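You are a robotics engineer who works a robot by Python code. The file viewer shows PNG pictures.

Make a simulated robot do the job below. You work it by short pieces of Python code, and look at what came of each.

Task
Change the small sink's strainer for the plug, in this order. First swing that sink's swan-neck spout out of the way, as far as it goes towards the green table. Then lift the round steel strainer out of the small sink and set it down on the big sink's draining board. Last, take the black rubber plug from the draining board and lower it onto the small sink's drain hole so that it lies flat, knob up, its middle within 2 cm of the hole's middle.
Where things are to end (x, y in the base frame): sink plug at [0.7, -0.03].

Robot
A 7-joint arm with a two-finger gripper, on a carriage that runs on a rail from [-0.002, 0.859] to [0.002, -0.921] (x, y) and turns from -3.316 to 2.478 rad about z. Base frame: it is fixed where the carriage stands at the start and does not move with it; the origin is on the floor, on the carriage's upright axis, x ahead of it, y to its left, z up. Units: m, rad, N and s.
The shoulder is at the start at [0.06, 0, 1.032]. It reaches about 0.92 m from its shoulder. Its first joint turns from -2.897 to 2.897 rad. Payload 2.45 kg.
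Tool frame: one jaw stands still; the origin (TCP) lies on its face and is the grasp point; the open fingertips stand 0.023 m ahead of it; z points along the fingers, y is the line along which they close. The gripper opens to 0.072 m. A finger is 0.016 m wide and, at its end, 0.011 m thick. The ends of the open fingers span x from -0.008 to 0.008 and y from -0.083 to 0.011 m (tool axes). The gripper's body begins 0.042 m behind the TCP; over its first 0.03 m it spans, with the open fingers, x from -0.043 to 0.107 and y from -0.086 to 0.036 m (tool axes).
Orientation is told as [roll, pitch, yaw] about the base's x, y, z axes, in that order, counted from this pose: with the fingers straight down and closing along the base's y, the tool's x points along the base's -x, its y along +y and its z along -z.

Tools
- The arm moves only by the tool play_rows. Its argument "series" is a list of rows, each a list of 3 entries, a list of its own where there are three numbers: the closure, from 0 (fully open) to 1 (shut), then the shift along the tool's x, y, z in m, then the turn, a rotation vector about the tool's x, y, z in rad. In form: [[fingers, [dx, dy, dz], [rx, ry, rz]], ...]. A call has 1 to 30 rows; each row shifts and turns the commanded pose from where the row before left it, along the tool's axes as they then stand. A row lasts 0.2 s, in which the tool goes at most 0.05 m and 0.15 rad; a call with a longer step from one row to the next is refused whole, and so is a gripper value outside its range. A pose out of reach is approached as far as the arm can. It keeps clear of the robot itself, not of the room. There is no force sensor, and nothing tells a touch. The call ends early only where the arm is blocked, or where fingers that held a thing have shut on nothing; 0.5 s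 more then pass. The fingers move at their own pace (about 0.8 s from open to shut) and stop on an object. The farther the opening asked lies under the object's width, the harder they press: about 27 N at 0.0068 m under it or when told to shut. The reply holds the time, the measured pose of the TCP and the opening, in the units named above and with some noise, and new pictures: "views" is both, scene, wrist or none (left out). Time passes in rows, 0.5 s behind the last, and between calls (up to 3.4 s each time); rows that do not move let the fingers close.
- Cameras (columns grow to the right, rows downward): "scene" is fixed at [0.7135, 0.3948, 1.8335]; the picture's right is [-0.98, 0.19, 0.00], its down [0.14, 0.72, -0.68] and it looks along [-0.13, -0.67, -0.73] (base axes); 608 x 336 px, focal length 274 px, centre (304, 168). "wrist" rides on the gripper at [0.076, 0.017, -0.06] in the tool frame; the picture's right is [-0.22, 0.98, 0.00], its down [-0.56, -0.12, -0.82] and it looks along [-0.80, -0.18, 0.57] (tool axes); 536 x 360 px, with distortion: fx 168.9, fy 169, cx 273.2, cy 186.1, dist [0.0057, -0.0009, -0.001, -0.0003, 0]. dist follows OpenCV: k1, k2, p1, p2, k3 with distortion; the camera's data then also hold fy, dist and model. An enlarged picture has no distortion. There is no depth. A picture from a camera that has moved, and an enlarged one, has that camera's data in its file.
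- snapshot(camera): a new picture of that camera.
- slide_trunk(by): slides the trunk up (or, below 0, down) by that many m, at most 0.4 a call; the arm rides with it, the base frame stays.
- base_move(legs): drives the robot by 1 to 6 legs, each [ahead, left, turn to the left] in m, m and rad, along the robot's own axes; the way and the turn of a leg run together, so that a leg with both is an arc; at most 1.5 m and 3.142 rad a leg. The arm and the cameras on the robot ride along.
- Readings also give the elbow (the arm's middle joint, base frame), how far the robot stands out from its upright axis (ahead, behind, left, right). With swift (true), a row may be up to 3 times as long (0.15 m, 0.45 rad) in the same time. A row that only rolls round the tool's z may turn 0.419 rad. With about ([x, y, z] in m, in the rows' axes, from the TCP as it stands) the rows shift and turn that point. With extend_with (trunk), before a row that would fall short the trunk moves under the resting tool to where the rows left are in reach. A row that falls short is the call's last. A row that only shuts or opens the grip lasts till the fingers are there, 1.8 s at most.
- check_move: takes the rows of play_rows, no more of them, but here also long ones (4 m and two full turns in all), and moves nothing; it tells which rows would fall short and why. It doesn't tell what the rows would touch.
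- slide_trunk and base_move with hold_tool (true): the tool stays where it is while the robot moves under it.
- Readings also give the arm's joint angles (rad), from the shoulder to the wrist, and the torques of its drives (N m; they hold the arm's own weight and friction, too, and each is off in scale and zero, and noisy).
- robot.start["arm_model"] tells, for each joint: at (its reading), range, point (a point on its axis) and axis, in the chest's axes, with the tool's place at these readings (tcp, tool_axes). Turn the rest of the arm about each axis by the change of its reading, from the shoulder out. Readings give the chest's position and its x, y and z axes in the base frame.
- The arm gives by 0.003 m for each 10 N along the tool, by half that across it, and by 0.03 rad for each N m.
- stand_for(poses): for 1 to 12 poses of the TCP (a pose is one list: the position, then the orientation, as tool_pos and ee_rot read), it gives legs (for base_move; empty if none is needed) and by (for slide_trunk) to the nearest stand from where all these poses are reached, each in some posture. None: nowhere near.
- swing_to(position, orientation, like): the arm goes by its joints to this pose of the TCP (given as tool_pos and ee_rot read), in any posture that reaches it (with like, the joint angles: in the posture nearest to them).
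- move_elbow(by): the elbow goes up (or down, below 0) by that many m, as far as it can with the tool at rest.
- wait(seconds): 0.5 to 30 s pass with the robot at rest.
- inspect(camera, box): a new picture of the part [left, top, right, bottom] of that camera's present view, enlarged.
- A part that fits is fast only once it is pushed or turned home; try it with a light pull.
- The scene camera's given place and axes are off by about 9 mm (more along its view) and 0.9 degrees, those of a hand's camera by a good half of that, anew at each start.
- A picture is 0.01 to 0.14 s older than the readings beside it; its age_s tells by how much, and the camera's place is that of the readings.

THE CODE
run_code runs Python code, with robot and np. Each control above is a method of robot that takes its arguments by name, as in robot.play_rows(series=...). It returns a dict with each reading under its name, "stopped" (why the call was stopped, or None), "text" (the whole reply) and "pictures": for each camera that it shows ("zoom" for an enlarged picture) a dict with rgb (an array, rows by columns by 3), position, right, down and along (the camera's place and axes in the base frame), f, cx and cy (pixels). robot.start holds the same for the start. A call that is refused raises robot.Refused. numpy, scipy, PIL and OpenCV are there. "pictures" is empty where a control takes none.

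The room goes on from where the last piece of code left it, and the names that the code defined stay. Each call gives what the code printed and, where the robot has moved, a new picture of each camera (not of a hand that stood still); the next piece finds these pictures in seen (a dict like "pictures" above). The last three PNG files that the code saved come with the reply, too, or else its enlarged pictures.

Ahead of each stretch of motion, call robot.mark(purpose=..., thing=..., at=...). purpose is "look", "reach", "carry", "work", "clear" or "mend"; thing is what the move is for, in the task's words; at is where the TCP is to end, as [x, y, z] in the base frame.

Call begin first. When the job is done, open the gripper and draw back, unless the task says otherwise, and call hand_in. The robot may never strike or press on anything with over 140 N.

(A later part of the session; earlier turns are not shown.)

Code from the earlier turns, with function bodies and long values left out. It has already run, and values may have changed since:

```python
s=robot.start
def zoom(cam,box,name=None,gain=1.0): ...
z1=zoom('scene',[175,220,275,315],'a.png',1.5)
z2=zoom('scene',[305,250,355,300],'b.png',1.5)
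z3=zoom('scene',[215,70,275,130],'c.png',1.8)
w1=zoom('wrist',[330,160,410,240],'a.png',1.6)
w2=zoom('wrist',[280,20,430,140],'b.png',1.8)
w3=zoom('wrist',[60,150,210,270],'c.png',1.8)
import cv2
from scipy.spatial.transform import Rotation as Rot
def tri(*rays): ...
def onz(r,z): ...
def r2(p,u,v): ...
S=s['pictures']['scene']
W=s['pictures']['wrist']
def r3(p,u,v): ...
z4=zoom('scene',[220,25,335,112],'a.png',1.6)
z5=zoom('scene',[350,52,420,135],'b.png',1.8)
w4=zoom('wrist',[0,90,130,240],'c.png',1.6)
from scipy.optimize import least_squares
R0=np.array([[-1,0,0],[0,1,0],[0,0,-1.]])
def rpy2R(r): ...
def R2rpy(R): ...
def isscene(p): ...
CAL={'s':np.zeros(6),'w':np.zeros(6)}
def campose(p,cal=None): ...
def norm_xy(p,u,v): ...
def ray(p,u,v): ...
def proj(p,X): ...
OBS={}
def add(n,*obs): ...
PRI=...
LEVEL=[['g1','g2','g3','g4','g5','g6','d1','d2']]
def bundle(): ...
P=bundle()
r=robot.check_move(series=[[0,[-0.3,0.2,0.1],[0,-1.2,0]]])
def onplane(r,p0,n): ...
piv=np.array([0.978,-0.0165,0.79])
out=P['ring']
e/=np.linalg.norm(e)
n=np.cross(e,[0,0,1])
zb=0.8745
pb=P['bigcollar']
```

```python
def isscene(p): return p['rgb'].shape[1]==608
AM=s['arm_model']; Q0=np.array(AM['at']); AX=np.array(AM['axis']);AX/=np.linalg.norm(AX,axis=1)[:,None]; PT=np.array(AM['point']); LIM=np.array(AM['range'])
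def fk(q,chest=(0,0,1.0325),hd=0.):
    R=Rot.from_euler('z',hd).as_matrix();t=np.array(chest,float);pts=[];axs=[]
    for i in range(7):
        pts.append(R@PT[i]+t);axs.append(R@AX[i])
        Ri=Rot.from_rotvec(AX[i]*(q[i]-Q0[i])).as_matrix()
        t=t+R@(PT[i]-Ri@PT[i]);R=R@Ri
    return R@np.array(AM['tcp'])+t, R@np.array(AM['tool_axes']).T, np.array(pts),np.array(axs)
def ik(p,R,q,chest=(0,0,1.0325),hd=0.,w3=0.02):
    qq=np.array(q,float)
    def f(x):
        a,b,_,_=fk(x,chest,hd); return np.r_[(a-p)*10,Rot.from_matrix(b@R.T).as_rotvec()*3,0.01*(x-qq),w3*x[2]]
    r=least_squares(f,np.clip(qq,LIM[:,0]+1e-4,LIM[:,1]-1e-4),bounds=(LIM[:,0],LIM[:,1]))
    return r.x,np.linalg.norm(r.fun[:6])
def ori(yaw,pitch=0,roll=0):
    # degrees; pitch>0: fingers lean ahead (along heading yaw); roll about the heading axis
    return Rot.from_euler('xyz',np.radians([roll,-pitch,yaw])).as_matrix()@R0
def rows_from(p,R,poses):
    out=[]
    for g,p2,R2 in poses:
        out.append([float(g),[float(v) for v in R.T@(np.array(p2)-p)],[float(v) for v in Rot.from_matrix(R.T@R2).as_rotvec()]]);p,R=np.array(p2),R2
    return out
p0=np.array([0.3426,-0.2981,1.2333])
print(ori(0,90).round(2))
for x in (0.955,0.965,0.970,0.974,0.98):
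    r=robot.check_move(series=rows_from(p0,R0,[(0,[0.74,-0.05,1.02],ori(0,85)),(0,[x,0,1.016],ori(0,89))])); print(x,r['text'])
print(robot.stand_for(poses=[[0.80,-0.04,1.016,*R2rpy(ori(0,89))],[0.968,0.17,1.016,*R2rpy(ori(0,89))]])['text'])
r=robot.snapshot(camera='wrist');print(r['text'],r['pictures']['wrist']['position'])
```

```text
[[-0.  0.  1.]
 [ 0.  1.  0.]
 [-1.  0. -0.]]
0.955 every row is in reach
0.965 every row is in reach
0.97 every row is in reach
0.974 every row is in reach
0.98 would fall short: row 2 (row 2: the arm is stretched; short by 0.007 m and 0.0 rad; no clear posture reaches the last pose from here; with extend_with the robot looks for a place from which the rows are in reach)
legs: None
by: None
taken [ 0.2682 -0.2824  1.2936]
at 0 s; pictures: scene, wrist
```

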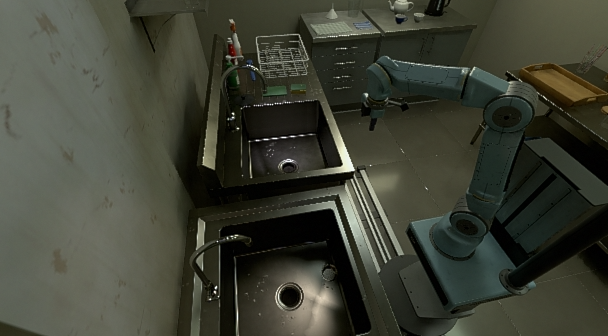

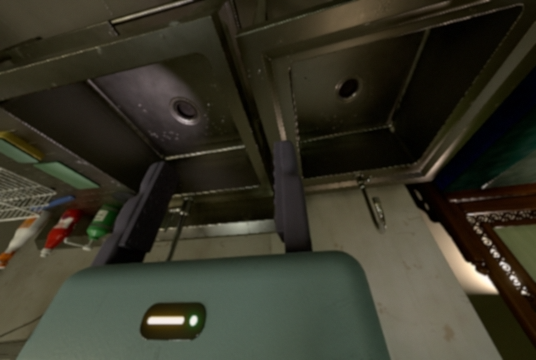

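```python
def show(r):
    global LAST
    LAST=r
    print({k:r.get(k) for k in ('stopped','time','tool_pos','ee_rot','finger_gap','joint angles','joint torques','elbow','chest position','robot x, y, heading','trunk travel left (down, up)')})
    if r.get('stopped'): print(r['text'])
def state(r=None):
    r=r or LAST
    ca=np.array(r['chest axes']); return np.array(r['joint angles']),np.array(r['chest position']),float(np.arctan2(ca[0][1],ca[0][0]))
pre=np.array([0.725,-0.036,1.016]);Rh=ori(0,89)
q,e=ik(pre,Rh,[0.3,0.8,0,1.6,0.2,-0.9,0.2],chest=(0,0.14,1.0325));print(q.round(2),e)
for t in np.linspace(0,1,7): print(fk(Q0+(q-Q0)*t,(0,0.14,1.0325))[0].round(3))
assert e<1e-2
robot.mark(purpose='reach',thing="small sink's swan-neck spout",at=[0.80,-0.043,1.016])
show(robot.base_move(legs=[[0,0.14,0]]))
print({k:v for k,v in LAST['pictures']['scene'].items() if k!='rgb'})
show(robot.swing_to(position=pre.tolist(),orientation=R2rpy(Rh).tolist(),like=q.tolist()))
```

```text
[ 0.38  0.82  0.05  1.81 -0.06 -1.25  0.51] 3.380657965670608e-05
[ 0.343 -0.158  1.234]
[ 0.416 -0.203  1.179]
[ 0.5   -0.222  1.132]
[ 0.584 -0.211  1.094]
[ 0.655 -0.173  1.063]
[ 0.704 -0.113  1.038]
[ 0.725 -0.036  1.016]
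{'stopped': None, 'time': 1.6, 'tool_pos': [0.3435, -0.1572, 1.2336], 'ee_rot': [0.001, -0.001, 0.002], 'finger_gap': 0.0722, 'joint angles': [0.873, 0.115, 0.068, 1.621, -0.518, 1.684, -1.314], 'joint torques': [0.73, -14.73, 1.18, -9.09, -0.08, -0.1, 0.1], 'elbow': [0.1187, 0.078, 1.4311], 'chest position': [0.0002, 0.1398, 1.0327], 'robot x, y, heading': [-0.0014, 0.1404, -0.0], 'trunk travel left (down, up)': [-0.515, 0.075]}
{'position': array([0.7135, 0.3948, 1.8335]), 'right': array([-0.9813,  0.1925,  0.    ]), 'down': array([ 0.1407,  0.7171, -0.6827]), 'along': array([-0.1314, -0.6699, -0.7307]), 'f': 274.0, 'cx': 304.0, 'cy': 168.0, 'age_s': 0.068}
{'stopped': None, 'time': 7.7, 'tool_pos': [0.7248, -0.0357, 1.016], 'ee_rot': [0.038, -1.552, -0.038], 'finger_gap': 0.0722, 'joint angles': [0.394, 0.817, 0.061, 1.81, -0.063, -1.243, 0.499], 'joint torques': [0.85, -26.61, 1.67, -7.09, 0.02, -1.01, -0.03], 'elbow': [0.3592, 0.0188, 1.2818], 'chest position': [0.0002, 0.1403, 1.0324], 'robot x, y, heading': [0.0023, 0.1414, 0.004], 'trunk travel left (down, up)': [-0.515, 0.075]}
at 8 s; pictures: scene, wrist
```

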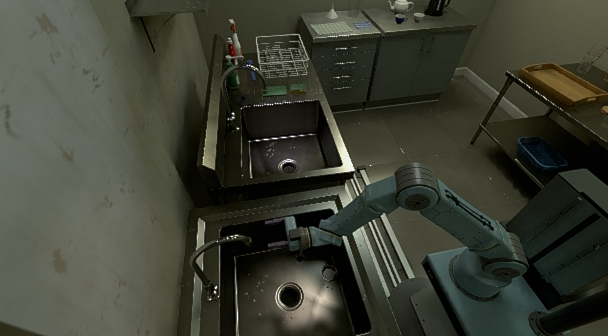

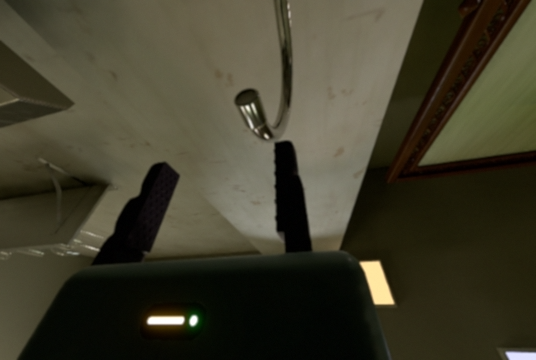

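```python
w5=zoom('wrist',[215,70,315,160],'a.png',1.6)
z6=zoom('scene',[235,212,310,258],'b.png',1.7)
wf=zoom('wrist',[110,125,330,265],'c.png',2.2)
print(w5['position'],w5['along'],w5['right'])
print(fk(*state())[:2])
print(proj(w5,P['ring'])*2)
```

```text
[ 0.6657 -0.0193  0.9408] [ 0.5894 -0.1768  0.7883] [0.0024 0.9761 0.2173]
(array([ 0.72561044, -0.03566455,  1.01622407]), array([[-0.01809391, -0.00236763,  0.99983349],
       [ 0.00016392,  0.99999718,  0.002371  ],
       [-0.99983629,  0.00020679, -0.01809347]]))
[448.59508803 411.74400761]
at 8 s; pictures: a.png, b.png, c.png
```

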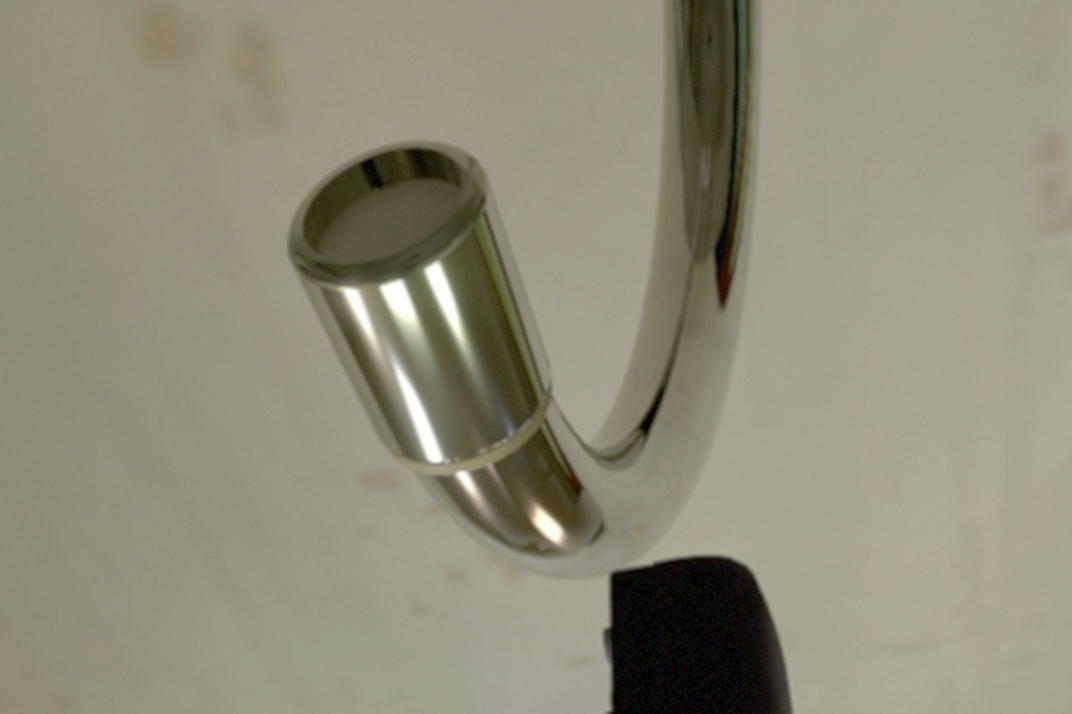

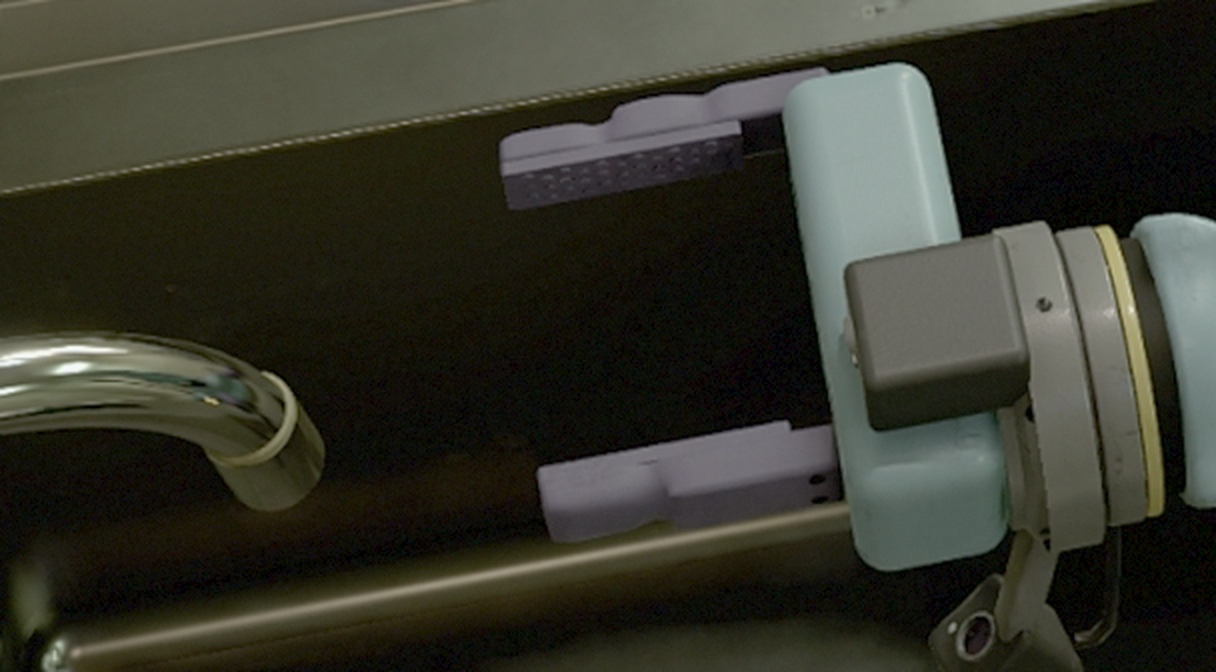

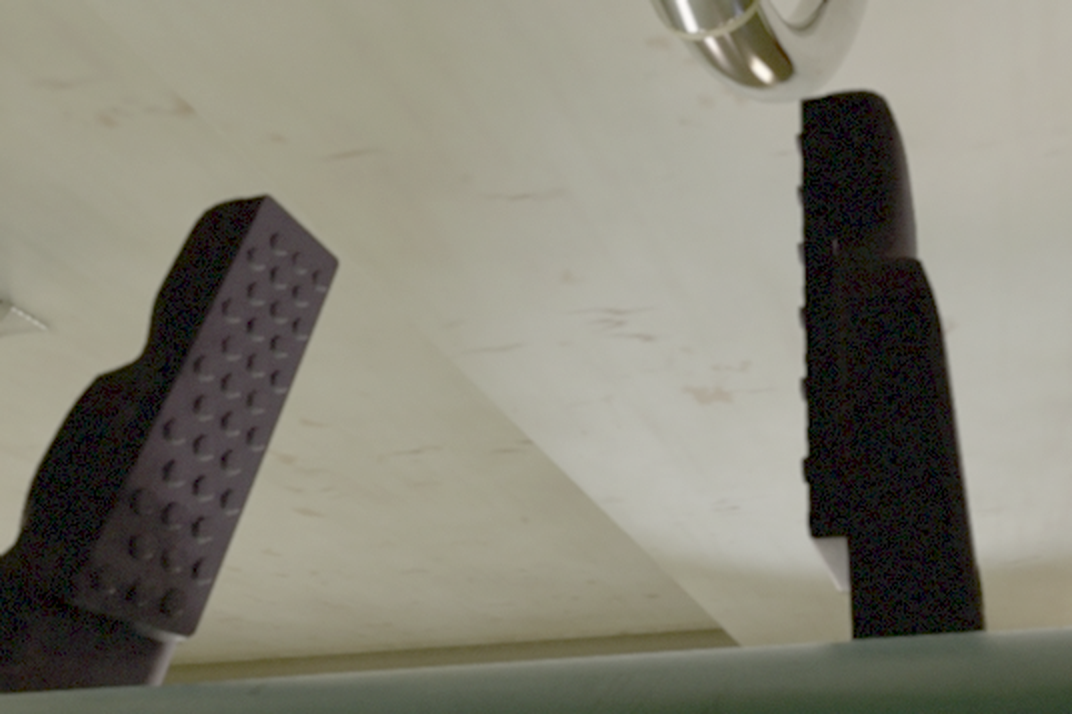

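```python
def cur(r=None):
    r=r or LAST
    a,R,_,_=fk(*state(r))
    Rm=rpy2R(r['ee_rot'])
    return (a+np.array(r['tool_pos']))/2, Rot.from_matrix([R,Rm]).mean().as_matrix()
pc,Rc=cur()
for n,t,obs in [('f1',[.008,-.072,.023],[(z6,511,211),(wf,268,195)]),('f2',[-.008,-.072,.023],[(z6,501,177),(wf,339,262)]),('f3',[.008,0,.023],[(w5,611,573)]),('f4',[-.008,0,.023],[(z6,538,467)])]:
    add(n,*obs);PRI[n]=(pc+Rc@np.array(t),np.array([.001]*3))
add('ring',(w5,466,408),(z6,256,419))
add('outlet',(w5,386,206),(z6,281,467),(w1,581,336))
P=bundle()
for k,v in P.items(): print(k,v, (v-PRI[k][0]).round(4) if k in PRI else '')
```

```text
cal [ 0.001   0.0032  0.009  -0.0065 -0.0034 -0.0014] [-0.0018 -0.0005  0.005   0.003   0.011  -0.0015] rms 0.5
ring [ 0.8071 -0.0551  1.0281] 
base [ 0.9727 -0.0157  0.787 ] 
collar [ 0.9773 -0.0141  0.8513] 
handle [0.9447 0.0252 0.8183] 
drain [ 0.6995 -0.0299  0.5056] [-0.0005  0.0001  0.0056]
padA [ 0.684  -1.1004  0.8848] 
padB [ 0.5369 -1.0924  0.8842] 
brush [ 0.7256 -1.3067  0.8896] 
g1 [ 0.4196 -1.0585  0.877 ] 
g2 [ 0.4648 -1.0591  0.8769] 
g3 [ 0.509  -1.0612  0.877 ] 
g4 [ 0.5538 -1.0621  0.8769] 
g5 [ 0.599  -1.0643  0.8767] 
g6 [ 0.6439 -1.0659  0.8766] 
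d1 [ 0.6773 -1.0338  0.8768] 
d2 [ 0.701  -1.0318  0.8768] 
bigcollar [ 0.8677 -0.8222  0.9504] 
pump [ 0.854  -1.2416  1.0764] 
ftip [ 0.3415 -0.2934  1.2127] [ 0.     -0.0019  0.0022]
f1 [ 0.7483 -0.1081  1.0082] [ 0.0002 -0.0004  0.0005]
f2 [ 0.7489 -0.1083  1.0234] [ 0.0005 -0.0006 -0.0003]
f3 [ 0.7483 -0.0345  1.0075] [ 0.0002  0.0012 -0.0002]
f4 [ 0.7481 -0.0351  1.0234] [-0.0002  0.0006 -0.0003]
outlet [ 0.8051 -0.0559  1.0039]
at 8 s; pictures: none, as the robot has not moved
```

```python
CMD=[pre.copy(),Rh.copy()]
def G(gap): return float(np.clip(1-gap/0.072,0,1))
def play(poses,**kw):
    rows=rows_from(CMD[0],CMD[1],poses)
    r=robot.play_rows(series=rows,**kw); show(r)
    CMD[0]=np.array(poses[-1][1],float);CMD[1]=poses[-1][2]
    a,R=cur(); print('err',(a-CMD[0]).round(4),Rot.from_matrix(R@CMD[1].T).as_rotvec().round(4))
    return r
PV=np.array([0.975,-0.015,1.016]);RS=0.1738
def arc(th): 
    t=np.radians(th); return PV+RS*np.array([-np.cos(t),np.sin(t),0])+np.array([-0.009,0.012,0])
g0=arc(-12.8);print(g0)
gs=G(0.0205)
play([(G(gp),pre+(g0-pre)*t,Rh) for t,gp in zip([.2,.5,.8,1],[.064,.054,.046,.04])]+[(gs,g0,Rh)])
if not LAST['stopped'] and LAST['finger_gap']>0.021:
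    robot.mark(purpose='work',thing="small sink's swan-neck spout",at=arc(45).tolist())
    play([(gs,arc(t),Rh) for t in [-10,-5,1,7,13,19,25,30,35,39,42,45]])
```

```text
[ 0.79651904 -0.04150513  1.016     ]
{'stopped': None, 'time': 9.4, 'tool_pos': [0.7974, -0.043, 1.0159], 'ee_rot': [0.034, -1.556, -0.031], 'finger_gap': 0.0215, 'joint angles': [0.347, 0.93, 0.044, 1.518, -0.138, -1.045, 0.511], 'joint torques': [0.04, -30.31, 1.66, -7.58, 0.2, -1.04, -0.07], 'elbow': [0.3884, 0.0245, 1.2431], 'chest position': [-0.0012, 0.1411, 1.032], 'robot x, y, heading': [0.0023, 0.1414, 0.004], 'trunk travel left (down, up)': [-0.515, 0.075]}
err [ 0.0001 -0.0007  0.0004] [ 0.0007 -0.0026  0.0034]
{'stopped': None, 'time': 12.2, 'tool_pos': [0.8427, 0.1188, 1.0168], 'ee_rot': [0.524, -1.555, -0.527], 'finger_gap': 0.0227, 'joint angles': [0.068, 0.962, 0.054, 1.44, 0.208, -0.951, 0.246], 'joint torques': [-1.06, -30.31, 2.46, -8.13, -0.56, -1.24, -0.16], 'elbow': [0.4139, 0.1178, 1.2334], 'chest position': [-0.0011, 0.1409, 1.032], 'robot x, y, heading': [0.0023, 0.1414, 0.004], 'trunk travel left (down, up)': [-0.515, 0.075]}
err [-0.0009 -0.0008  0.0009] [ 0.0081 -0.0035 -0.0031]
at 12 s; pictures: scene, wrist
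```

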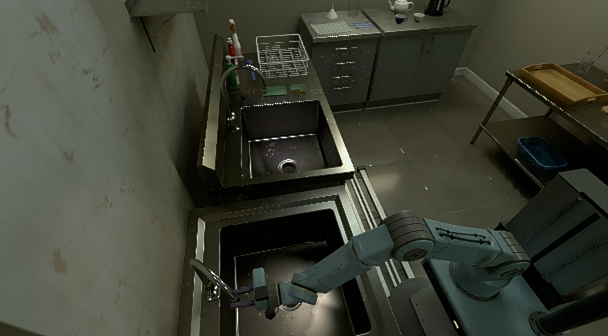

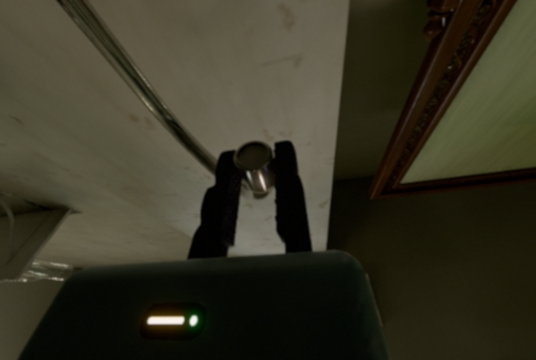

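```python
w6=zoom('wrist',[205,125,310,210],'a.png',2.2)
z7=zoom('scene',[180,250,290,320],'b.png',1.7)
```

```text
at 12 s; pictures: a.png, b.png
```

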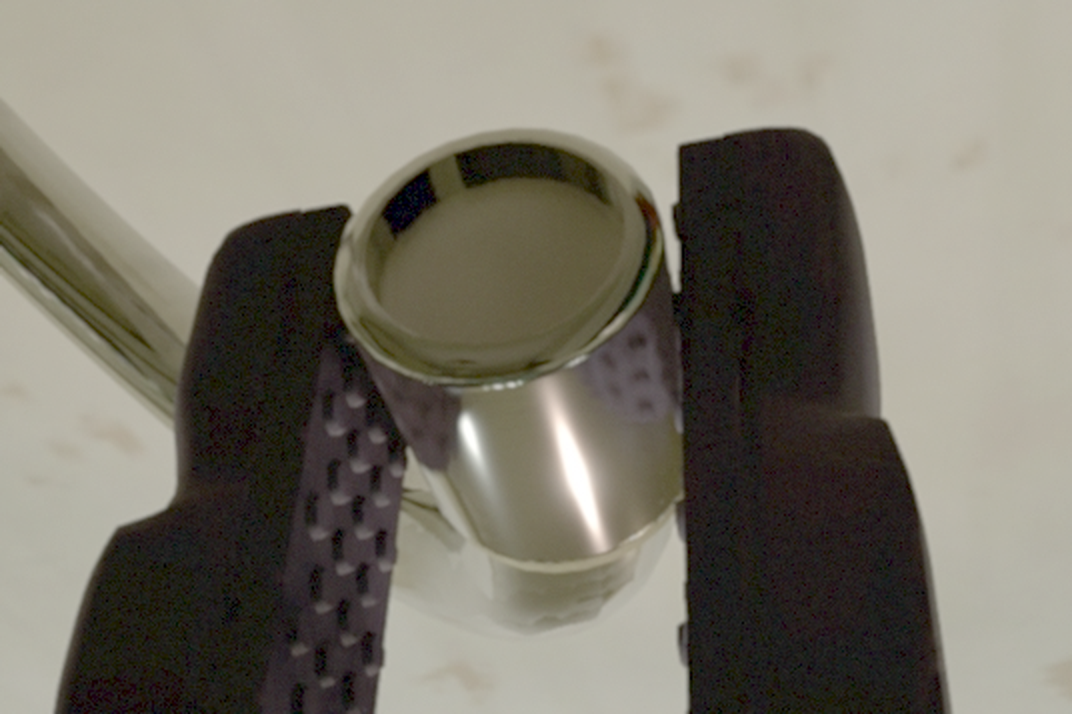

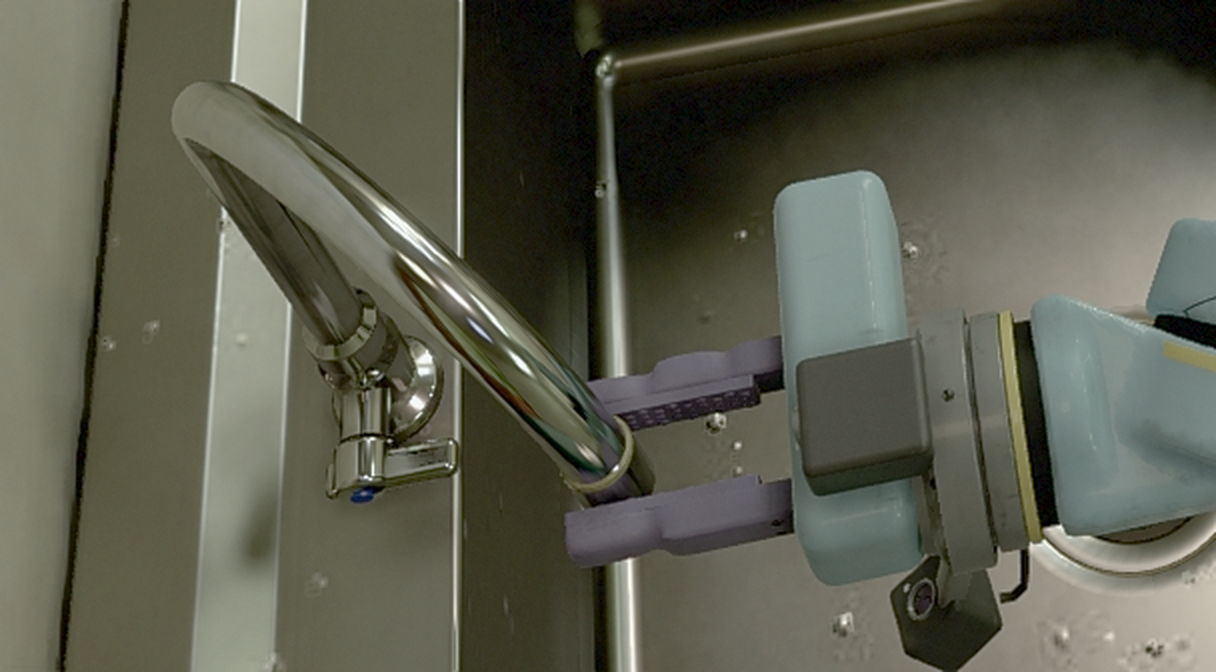

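```python
robot.mark(purpose='work',thing="small sink's swan-neck spout",at=arc(58).tolist())
play([(gs,arc(t),Rh) for t in [48,51,54,56,58]])
w7=zoom('wrist',[205,125,310,210],'a.png',2.2)
z8=zoom('scene',[180,250,290,320],'b.png',1.7)
```

```text
{'stopped': None, 'time': 13.7, 'tool_pos': [0.8736, 0.1413, 1.0149], 'ee_rot': [0.121, -1.554, -0.127], 'finger_gap': 0.0239, 'joint angles': [0.014, 1.026, 0.031, 1.286, 0.236, -0.843, 0.185], 'joint torques': [-6.34, -31.23, 4.31, -9.33, -1.24, -1.29, -0.1], 'elbow': [0.4276, 0.1371, 1.2097], 'chest position': [-0.0002, 0.1395, 1.0303], 'robot x, y, heading': [0.0023, 0.1413, 0.004], 'trunk travel left (down, up)': [-0.515, 0.075]}
err [-0.0004 -0.0034 -0.0014] [ 0.0021 -0.0006 -0.0063]
at 14 s; pictures: scene, wrist, a.png, b.png
```

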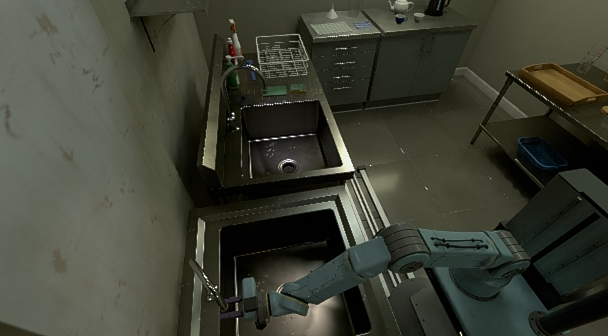

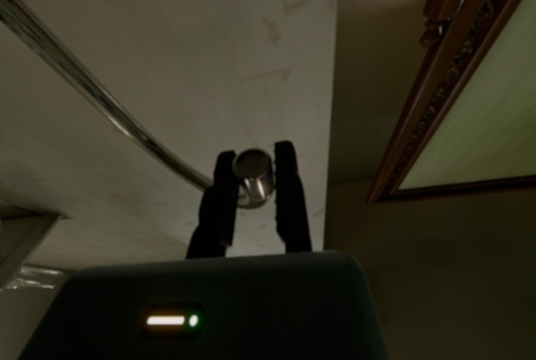

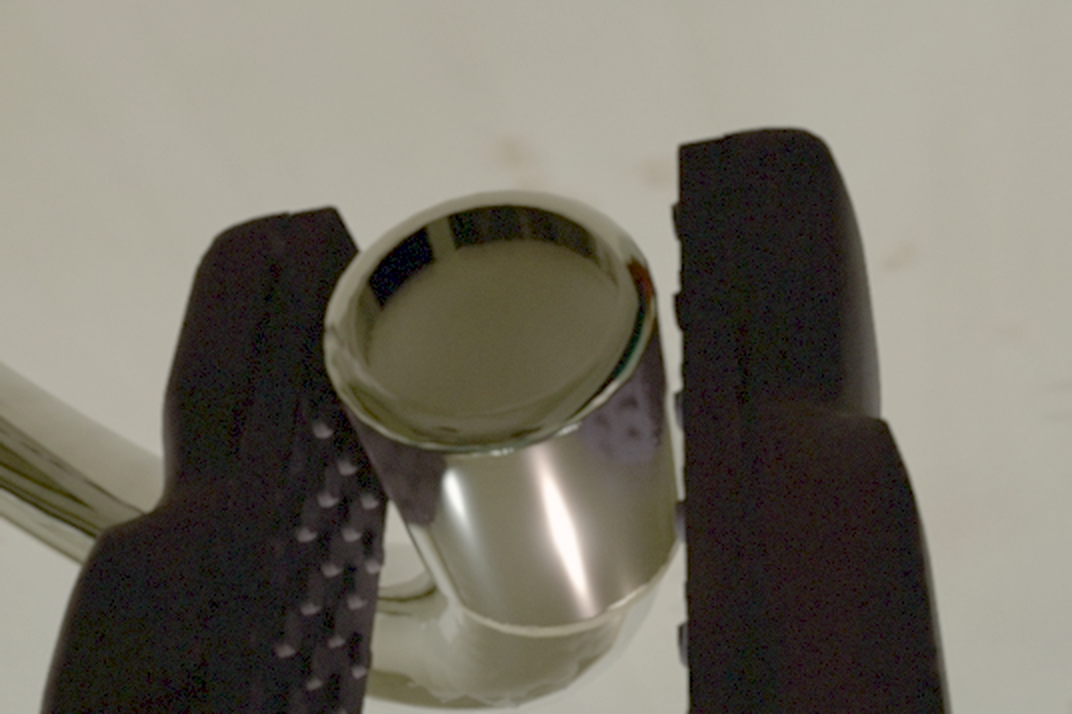

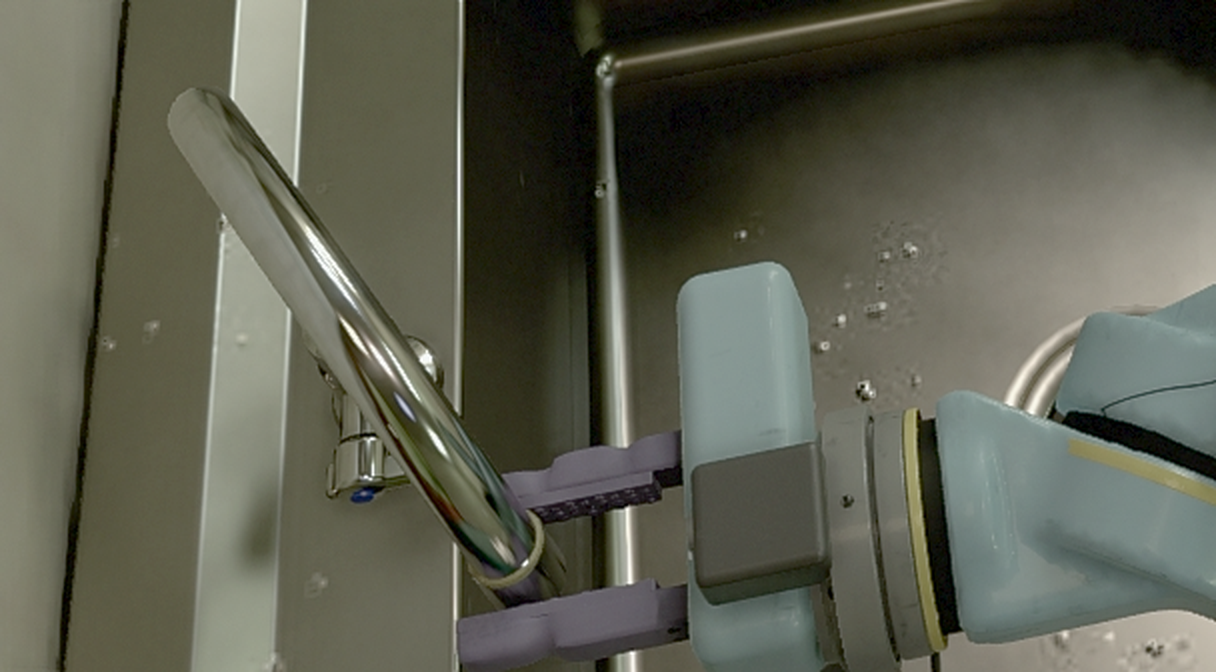

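```python
robot.mark(purpose='work',thing="small sink's swan-neck spout",at=arc(61).tolist())
play([(gs,arc(t),Rh) for t in [59.5,61]])
w8=zoom('wrist',[205,125,310,210],'a.png',2.2)
z9=zoom('scene',[180,250,290,320],'b.png',1.7)
```

```text
{'stopped': None, 'time': 14.5, 'tool_pos': [0.8793, 0.1423, 1.0135], 'ee_rot': [0.201, -1.551, -0.211], 'finger_gap': 0.0255, 'joint angles': [0.007, 1.044, 0.026, 1.25, 0.241, -0.817, 0.173], 'joint torques': [-9.79, -32.45, 6.27, -10.19, -1.8, -1.57, -0.13], 'elbow': [0.4295, 0.1377, 1.2005], 'chest position': [-0.0003, 0.1391, 1.0303], 'robot x, y, heading': [0.0023, 0.1413, 0.004], 'trunk travel left (down, up)': [-0.515, 0.075]}
err [-0.0022 -0.0068 -0.0034] [ 0.0035  0.0029 -0.0103]
at 14 s; pictures: scene, wrist, a.png, b.png
```

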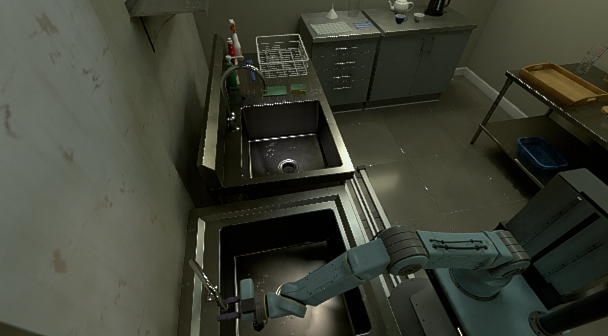

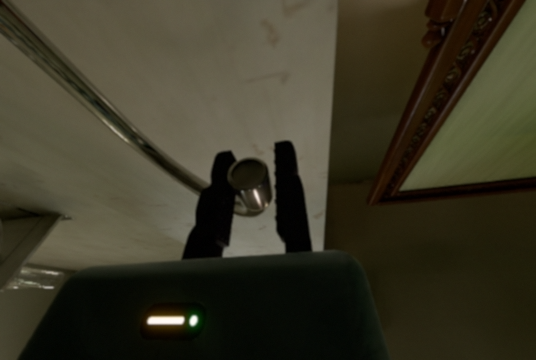

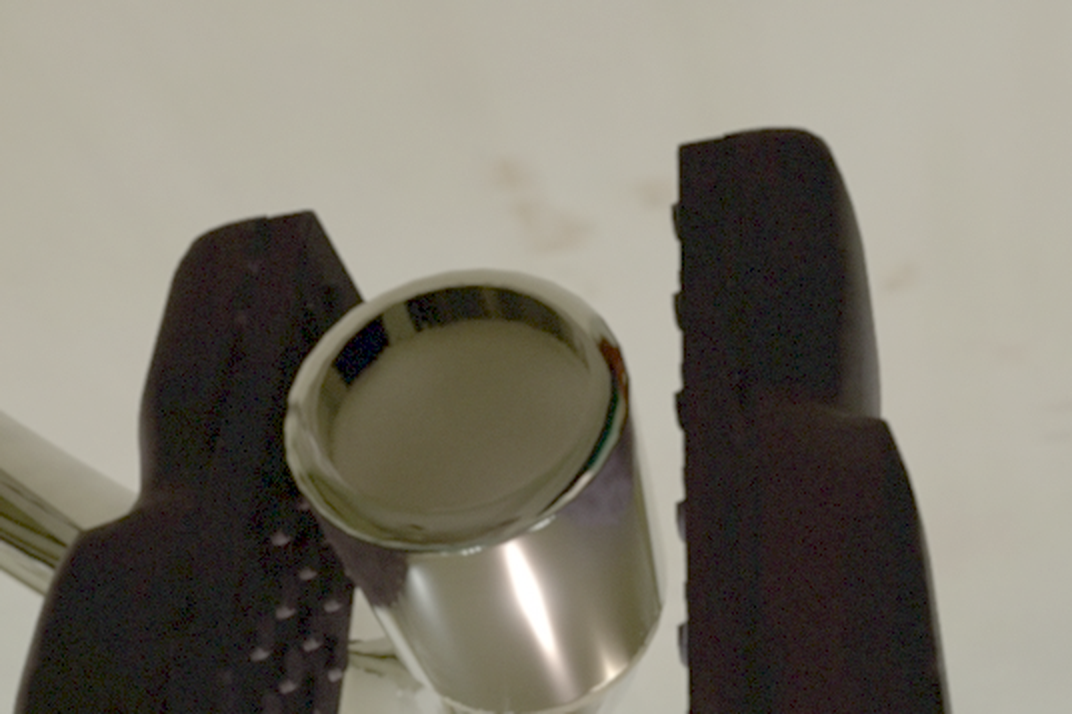

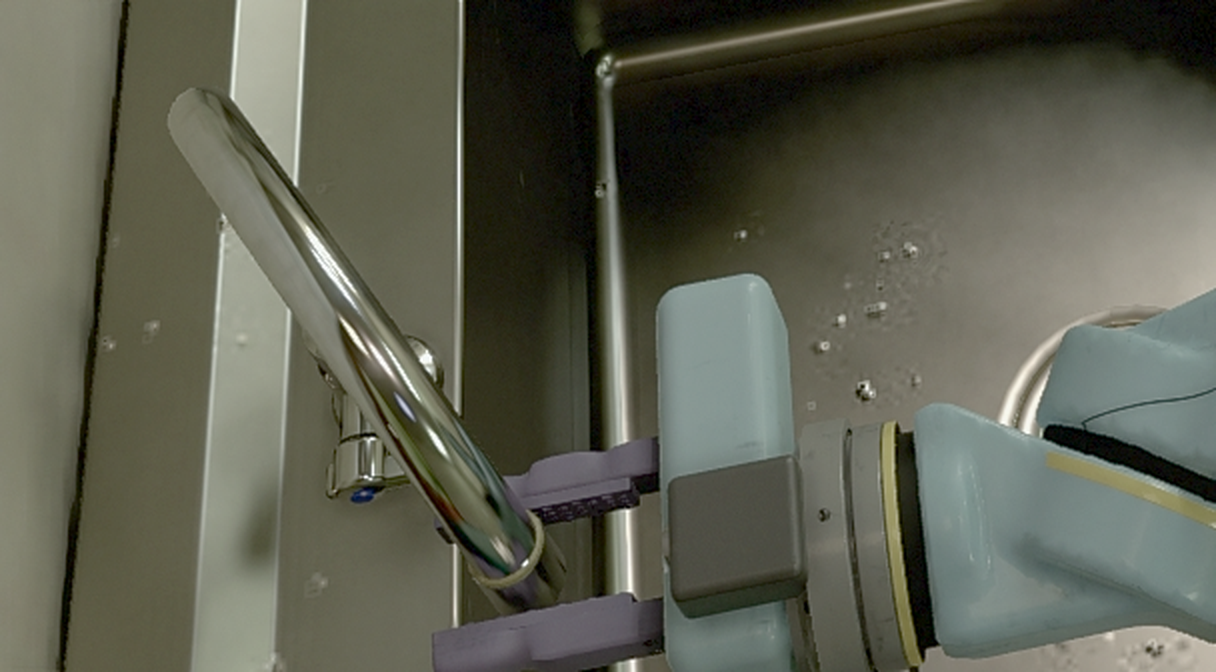

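```python
BOX={'front':([.37,-.38,0],[.45,.32,.787]),'frontrim':([.37,-.38,0],[.41,.32,.815]),'back':([.95,-.38,0],[1.08,.32,.79]),'sideR':([.37,-.38,0],[1.08,-.28,.80]),'sideL':([.37,.22,0],[1.08,.32,.80]),
 'big':([.29,-1.72,0],[.95,-.39,.877]),'splash':([.90,-1.72,0],[1.0,-.39,1.08]),'rack':([.355,-1.72,0],[.675,-1.28,1.005]),'bigspout':([.66,-.84,1.07],[.88,-.80,1.24]),'bigtap':([.84,-.9,.87],[.89,-.80,1.2]),
 'soap':([.815,-1.29,.87],[.89,-1.205,1.03]),'pump':([.76,-1.26,1.05],[.87,-1.225,1.09]),'spout':([.86,-.03,1.0],[.99,.14,1.1])}
def bd(pts,b):
    d=np.maximum(np.maximum(np.array(b[0])-pts,pts-np.array(b[1])),0); return np.linalg.norm(d,axis=1)
def grid(a,b,n=4): return np.array(np.meshgrid(*[np.linspace(a[i],b[i],n) for i in range(3)])).reshape(3,-1).T
HAND=np.r_[grid([-.02,-.086,-.075],[.02,.036,-.042]),grid([-.043,-.036,-.11],[.036,.036,-.042]),grid([.04,-.01,-.10],[.107,.04,-.045])]
def clear(q,ch,hd=0):
    p,R,pts,_=fk(q,ch,hd); t=np.linspace(0,1,15)[:,None]
    parts={'upper':(pts[1]+(pts[3]-pts[1])*t,.065),'fore':(pts[3]+(pts[5]-pts[3])*t,.055),'wrist':(pts[5]+(pts[6]-pts[5])*t,.05),'hand':(p+HAND@R.T,0)}
    return min((round(float(bd(a,b).min()-r),3),n,k) for n,(a,r) in parts.items() for k,b in BOX.items())
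def Ry(d): return Rot.from_euler('y',d,degrees=True).as_matrix()
def Rz(d): return Rot.from_euler('z',d,degrees=True).as_matrix()
for by in (0.14,0.0,-0.09):
  for tilt in (0,8):
    Rs=Ry(tilt)@ori(80);q=[0,.5,0,1.8,-.3,1,-1.7]
    for z in (.86,.7,.55):
        q,e=ik(np.array([.535,-.09,z]),Rs,q,(0,by,1.0325));print(by,tilt,z,q.round(2),round(e,4),clear(q,(0,by,1.0325)))
```

```text
0.14 0 0.86 [ 0.47  0.79  0.02  1.76 -0.21  0.68 -2.  ] 0.0 (0.112, 'hand', 'frontrim')
0.14 0 0.7 [ 0.46  1.12  0.01  1.67 -0.13  0.4  -1.92] 0.0 (0.027, 'hand', 'front')
0.14 0 0.55 [ 0.46  1.47  0.01  1.41 -0.11  0.3  -1.9 ] 0.0 (0.007, 'fore', 'front')
0.14 8 0.86 [ 0.43  0.83 -0.01  1.67 -0.31  0.9  -2.  ] 0.0 (0.122, 'hand', 'frontrim')
0.14 8 0.7 [ 0.43  1.15 -0.01  1.58 -0.26  0.62 -1.9 ] 0.0 (0.034, 'hand', 'front')
0.14 8 0.55 [ 0.43  1.5  -0.01  1.31 -0.25  0.54 -1.86] 0.0 (0.023, 'fore', 'front')
0.0 0 0.86 [ 0.2   0.73  0.01  1.93 -0.16  0.56 -1.71] 0.0 (0.112, 'hand', 'frontrim')
0.0 0 0.7 [ 0.19  1.08  0.01  1.84 -0.09  0.25 -1.63] 0.0 (0.027, 'hand', 'front')
0.0 0 0.55 [ 0.19  1.44  0.    1.59 -0.06  0.14 -1.6 ] 0.0 (0.015, 'fore', 'front')
0.0 8 0.86 [ 0.18  0.77 -0.    1.84 -0.24  0.79 -1.75] 0.0 (0.122, 'hand', 'frontrim')
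0.0 8 0.7 [ 0.18  1.11 -0.    1.75 -0.18  0.49 -1.65] 0.0 (0.034, 'hand', 'front')
0.0 8 0.55 [ 0.17  1.46 -0.01  1.49 -0.15  0.39 -1.61] 0.0 (0.033, 'fore', 'front')
-0.09 0 0.86 [ 0.    0.72  0.    1.96 -0.14  0.54 -1.53] 0.0 (0.112, 'hand', 'frontrim')
-0.09 0 0.7 [ 0.    1.07  0.    1.87 -0.06  0.22 -1.45] 0.0 (0.027, 'hand', 'front')
-0.09 0 0.55 [ 0.    1.43  0.    1.62 -0.03  0.11 -1.42] 0.0 (0.017, 'fore', 'front')
-0.09 8 0.86 [ 0.    0.75  0.    1.87 -0.2   0.77 -1.59] 0.0 (0.122, 'hand', 'frontrim')
-0.09 8 0.7 [ 0.    1.1   0.    1.78 -0.12  0.47 -1.51] 0.0 (0.034, 'hand', 'front')
-0.09 8 0.55 [ 0.    1.45  0.    1.52 -0.1   0.36 -1.48] 0.0 (0.034, 'hand', 'front')
at 14 s; pictures: none, as the robot has not moved
```

```python
a=arc(61);go=G(0.04)
robot.mark(purpose='clear',thing="small sink's swan-neck spout",at=(a+[-0.10,0,0]).tolist())
play([(go,a,Rh)]+[(go,a+[-d,0,0],Rh) for d in (.012,.04,.075,.10)])
assert not LAST['stopped']
robot.mark(purpose='reach',thing='round steel strainer',at=[0.535,-0.09,0.545])
show(robot.base_move(legs=[[0,-0.21,0]]))
Rs=Ry(8)@ori(80);up=np.array([.555,-.09,.87])
qc,ch,hd=state()
q,e=ik(up,Rs,[0,.75,0,1.87,-.2,.77,-1.6],ch,hd);print(q,e)
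for t in np.linspace(0,1,7): print(fk(qc+(q-qc)*t,ch,hd)[0].round(3),clear(qc+(q-qc)*t,ch,hd))
assert min(clear(qc+(q-qc)*t,ch,hd)[0] for t in np.linspace(0,1,15))>0.04
show(robot.swing_to(position=up.tolist(),orientation=R2rpy(Rs).tolist(),like=q.tolist()))
CMD=[up.copy(),Rs.copy()]
z10=zoom('scene',[180,250,290,320],'b.png',1.7)
```

```text
{'stopped': None, 'time': 16.2, 'tool_pos': [0.7812, 0.1472, 1.0171], 'ee_rot': [0.19, -1.551, -0.192], 'finger_gap': 0.0406, 'joint angles': [0.037, 0.853, 0.073, 1.71, 0.33, -1.141, 0.25], 'joint torques': [0.66, -27.92, 1.6, -7.42, -0.19, -1.02, -0.02], 'elbow': [0.3935, 0.1329, 1.2696], 'chest position': [0.0008, 0.141, 1.032], 'robot x, y, heading': [0.0023, 0.1414, 0.004], 'trunk travel left (down, up)': [-0.515, 0.075]}
err [ 0.0001 -0.0014  0.0011] [ 0.0044  0.0015 -0.0023]
{'stopped': None, 'time': 18.0, 'tool_pos': [0.7817, -0.0593, 1.0171], 'ee_rot': [0.207, -1.551, -0.208], 'finger_gap': 0.0406, 'joint angles': [0.038, 0.853, 0.073, 1.71, 0.326, -1.141, 0.251], 'joint torques': [0.67, -27.93, 1.46, -7.36, -0.12, -1.11, -0.06], 'elbow': [0.3914, -0.0758, 1.2687], 'chest position': [0.0014, -0.0683, 1.0327], 'robot x, y, heading': [0.0011, -0.0667, 0.001], 'trunk travel left (down, up)': [-0.515, 0.075]}
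[ 0.04350971  0.76477055 -0.00213387  1.79270897 -0.22689359  0.84224511 -1.65377503] 9.949228837924934e-06
[ 0.783 -0.06   1.018] (0.118, 'hand', 'spout')
[ 0.772 -0.065  0.973] (0.118, 'hand', 'spout')
[ 0.747 -0.069  0.932] (0.128, 'hand', 'spout')
[ 0.71  -0.074  0.898] (0.146, 'hand', 'spout')
[ 0.663 -0.079  0.875] (0.14, 'hand', 'front')
[ 0.61  -0.085  0.865] (0.135, 'hand', 'front')
[ 0.555 -0.09   0.87 ] (0.142, 'hand', 'sideR')
{'stopped': None, 'time': 22.9, 'tool_pos': [0.5556, -0.0905, 0.8709], 'ee_rot': [0.137, 0.019, 1.397], 'finger_gap': 0.0406, 'joint angles': [0.063, 0.764, 0.023, 1.789, -0.248, 0.846, -1.637], 'joint torques': [0.19, -25.03, 1.19, -6.47, 0.0, 0.08, 0.16], 'elbow': [0.3682, -0.0847, 1.2974], 'chest position': [0.0018, -0.068, 1.0317], 'robot x, y, heading': [0.0007, -0.0703, 0.007], 'trunk travel left (down, up)': [-0.515, 0.075]}
at 23 s; pictures: scene, wrist, b.png
```

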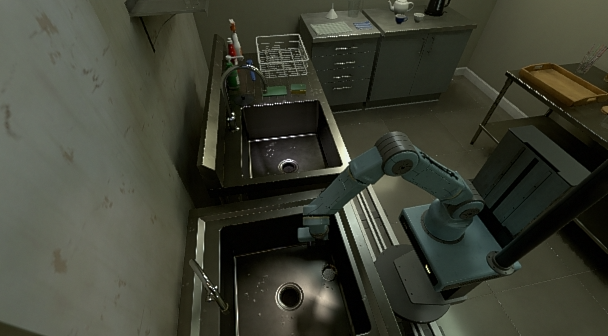

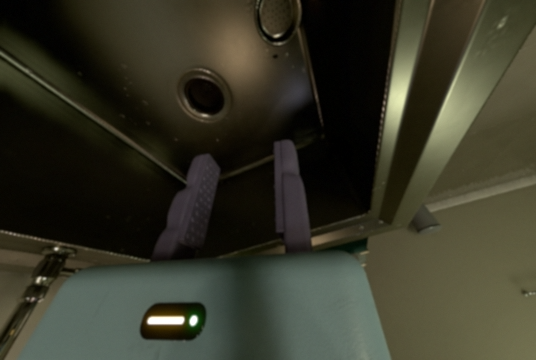

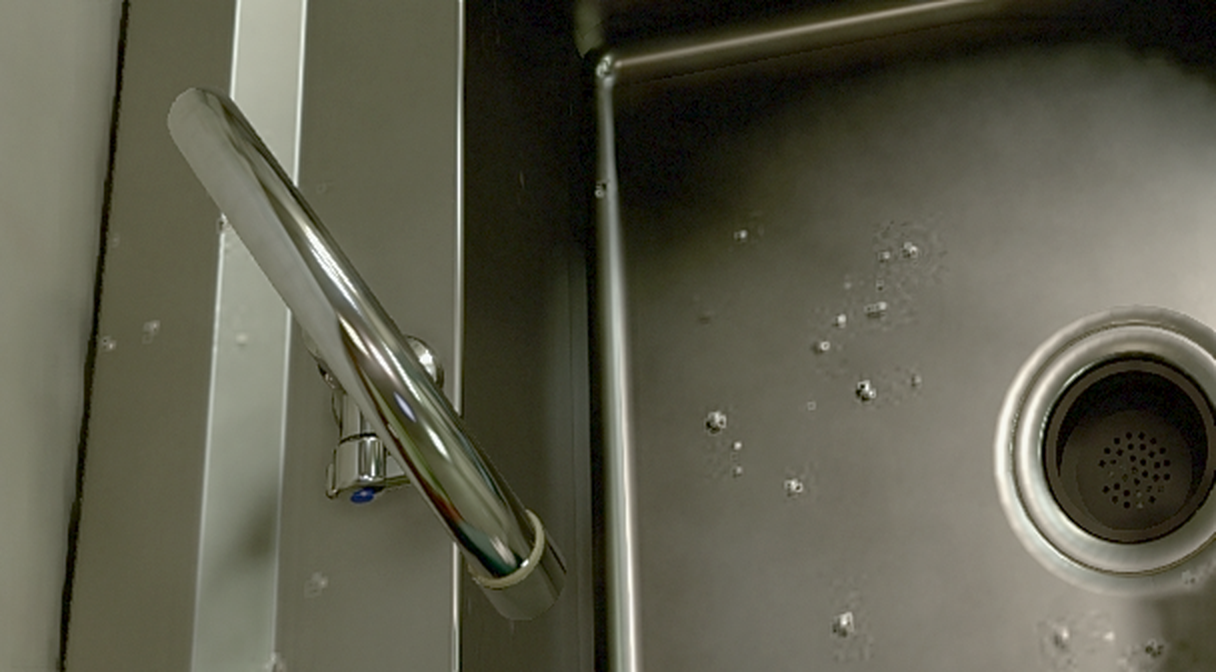

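```python
w9=zoom('wrist',[165,0,335,130],'a.png',1.8)
def ease(n): 
    t=np.arange(1,n+1)/n; return 0.5*t+0.5*(3*t*t-2*t**3)
def line(g,p1,R1,p2,R2,n,g2=None):
    rv=Rot.from_matrix(R2@R1.T).as_rotvec();g2=g if g2 is None else g2
    return [(g+(g2-g)*t,np.array(p1)+(np.array(p2)-np.array(p1))*t,Rot.from_rotvec(rv*t).as_matrix()@R1) for t in ease(n)]
play(line(G(.03),up,Rs,[.536,-.096,.615],Rs,8))
print(clear(*state()))
w10=zoom('wrist',[230,20,390,150],'b.png',1.8)
z11=zoom('scene',[305,250,355,300],'c.png',1.7)
```

```text
{'stopped': None, 'time': 24.9, 'tool_pos': [0.5351, -0.0967, 0.6152], 'ee_rot': [0.137, 0.019, 1.397], 'finger_gap': 0.0308, 'joint angles': [0.07, 1.295, 0.01, 1.655, -0.147, 0.384, -1.506], 'joint torques': [0.19, -28.48, 1.03, -3.36, 0.11, -0.06, 0.16], 'elbow': [0.4598, -0.0947, 1.1059], 'chest position': [-0.0007, -0.0677, 1.0313], 'robot x, y, heading': [0.0006, -0.0703, 0.007], 'trunk travel left (down, up)': [-0.515, 0.075]}
err [-0.0018 -0.0009 -0.0002] [ 0.0034 -0.0005 -0.0017]
(0.032, 'hand', 'front')
at 25 s; pictures: scene, wrist, a.png, b.png, c.png
```

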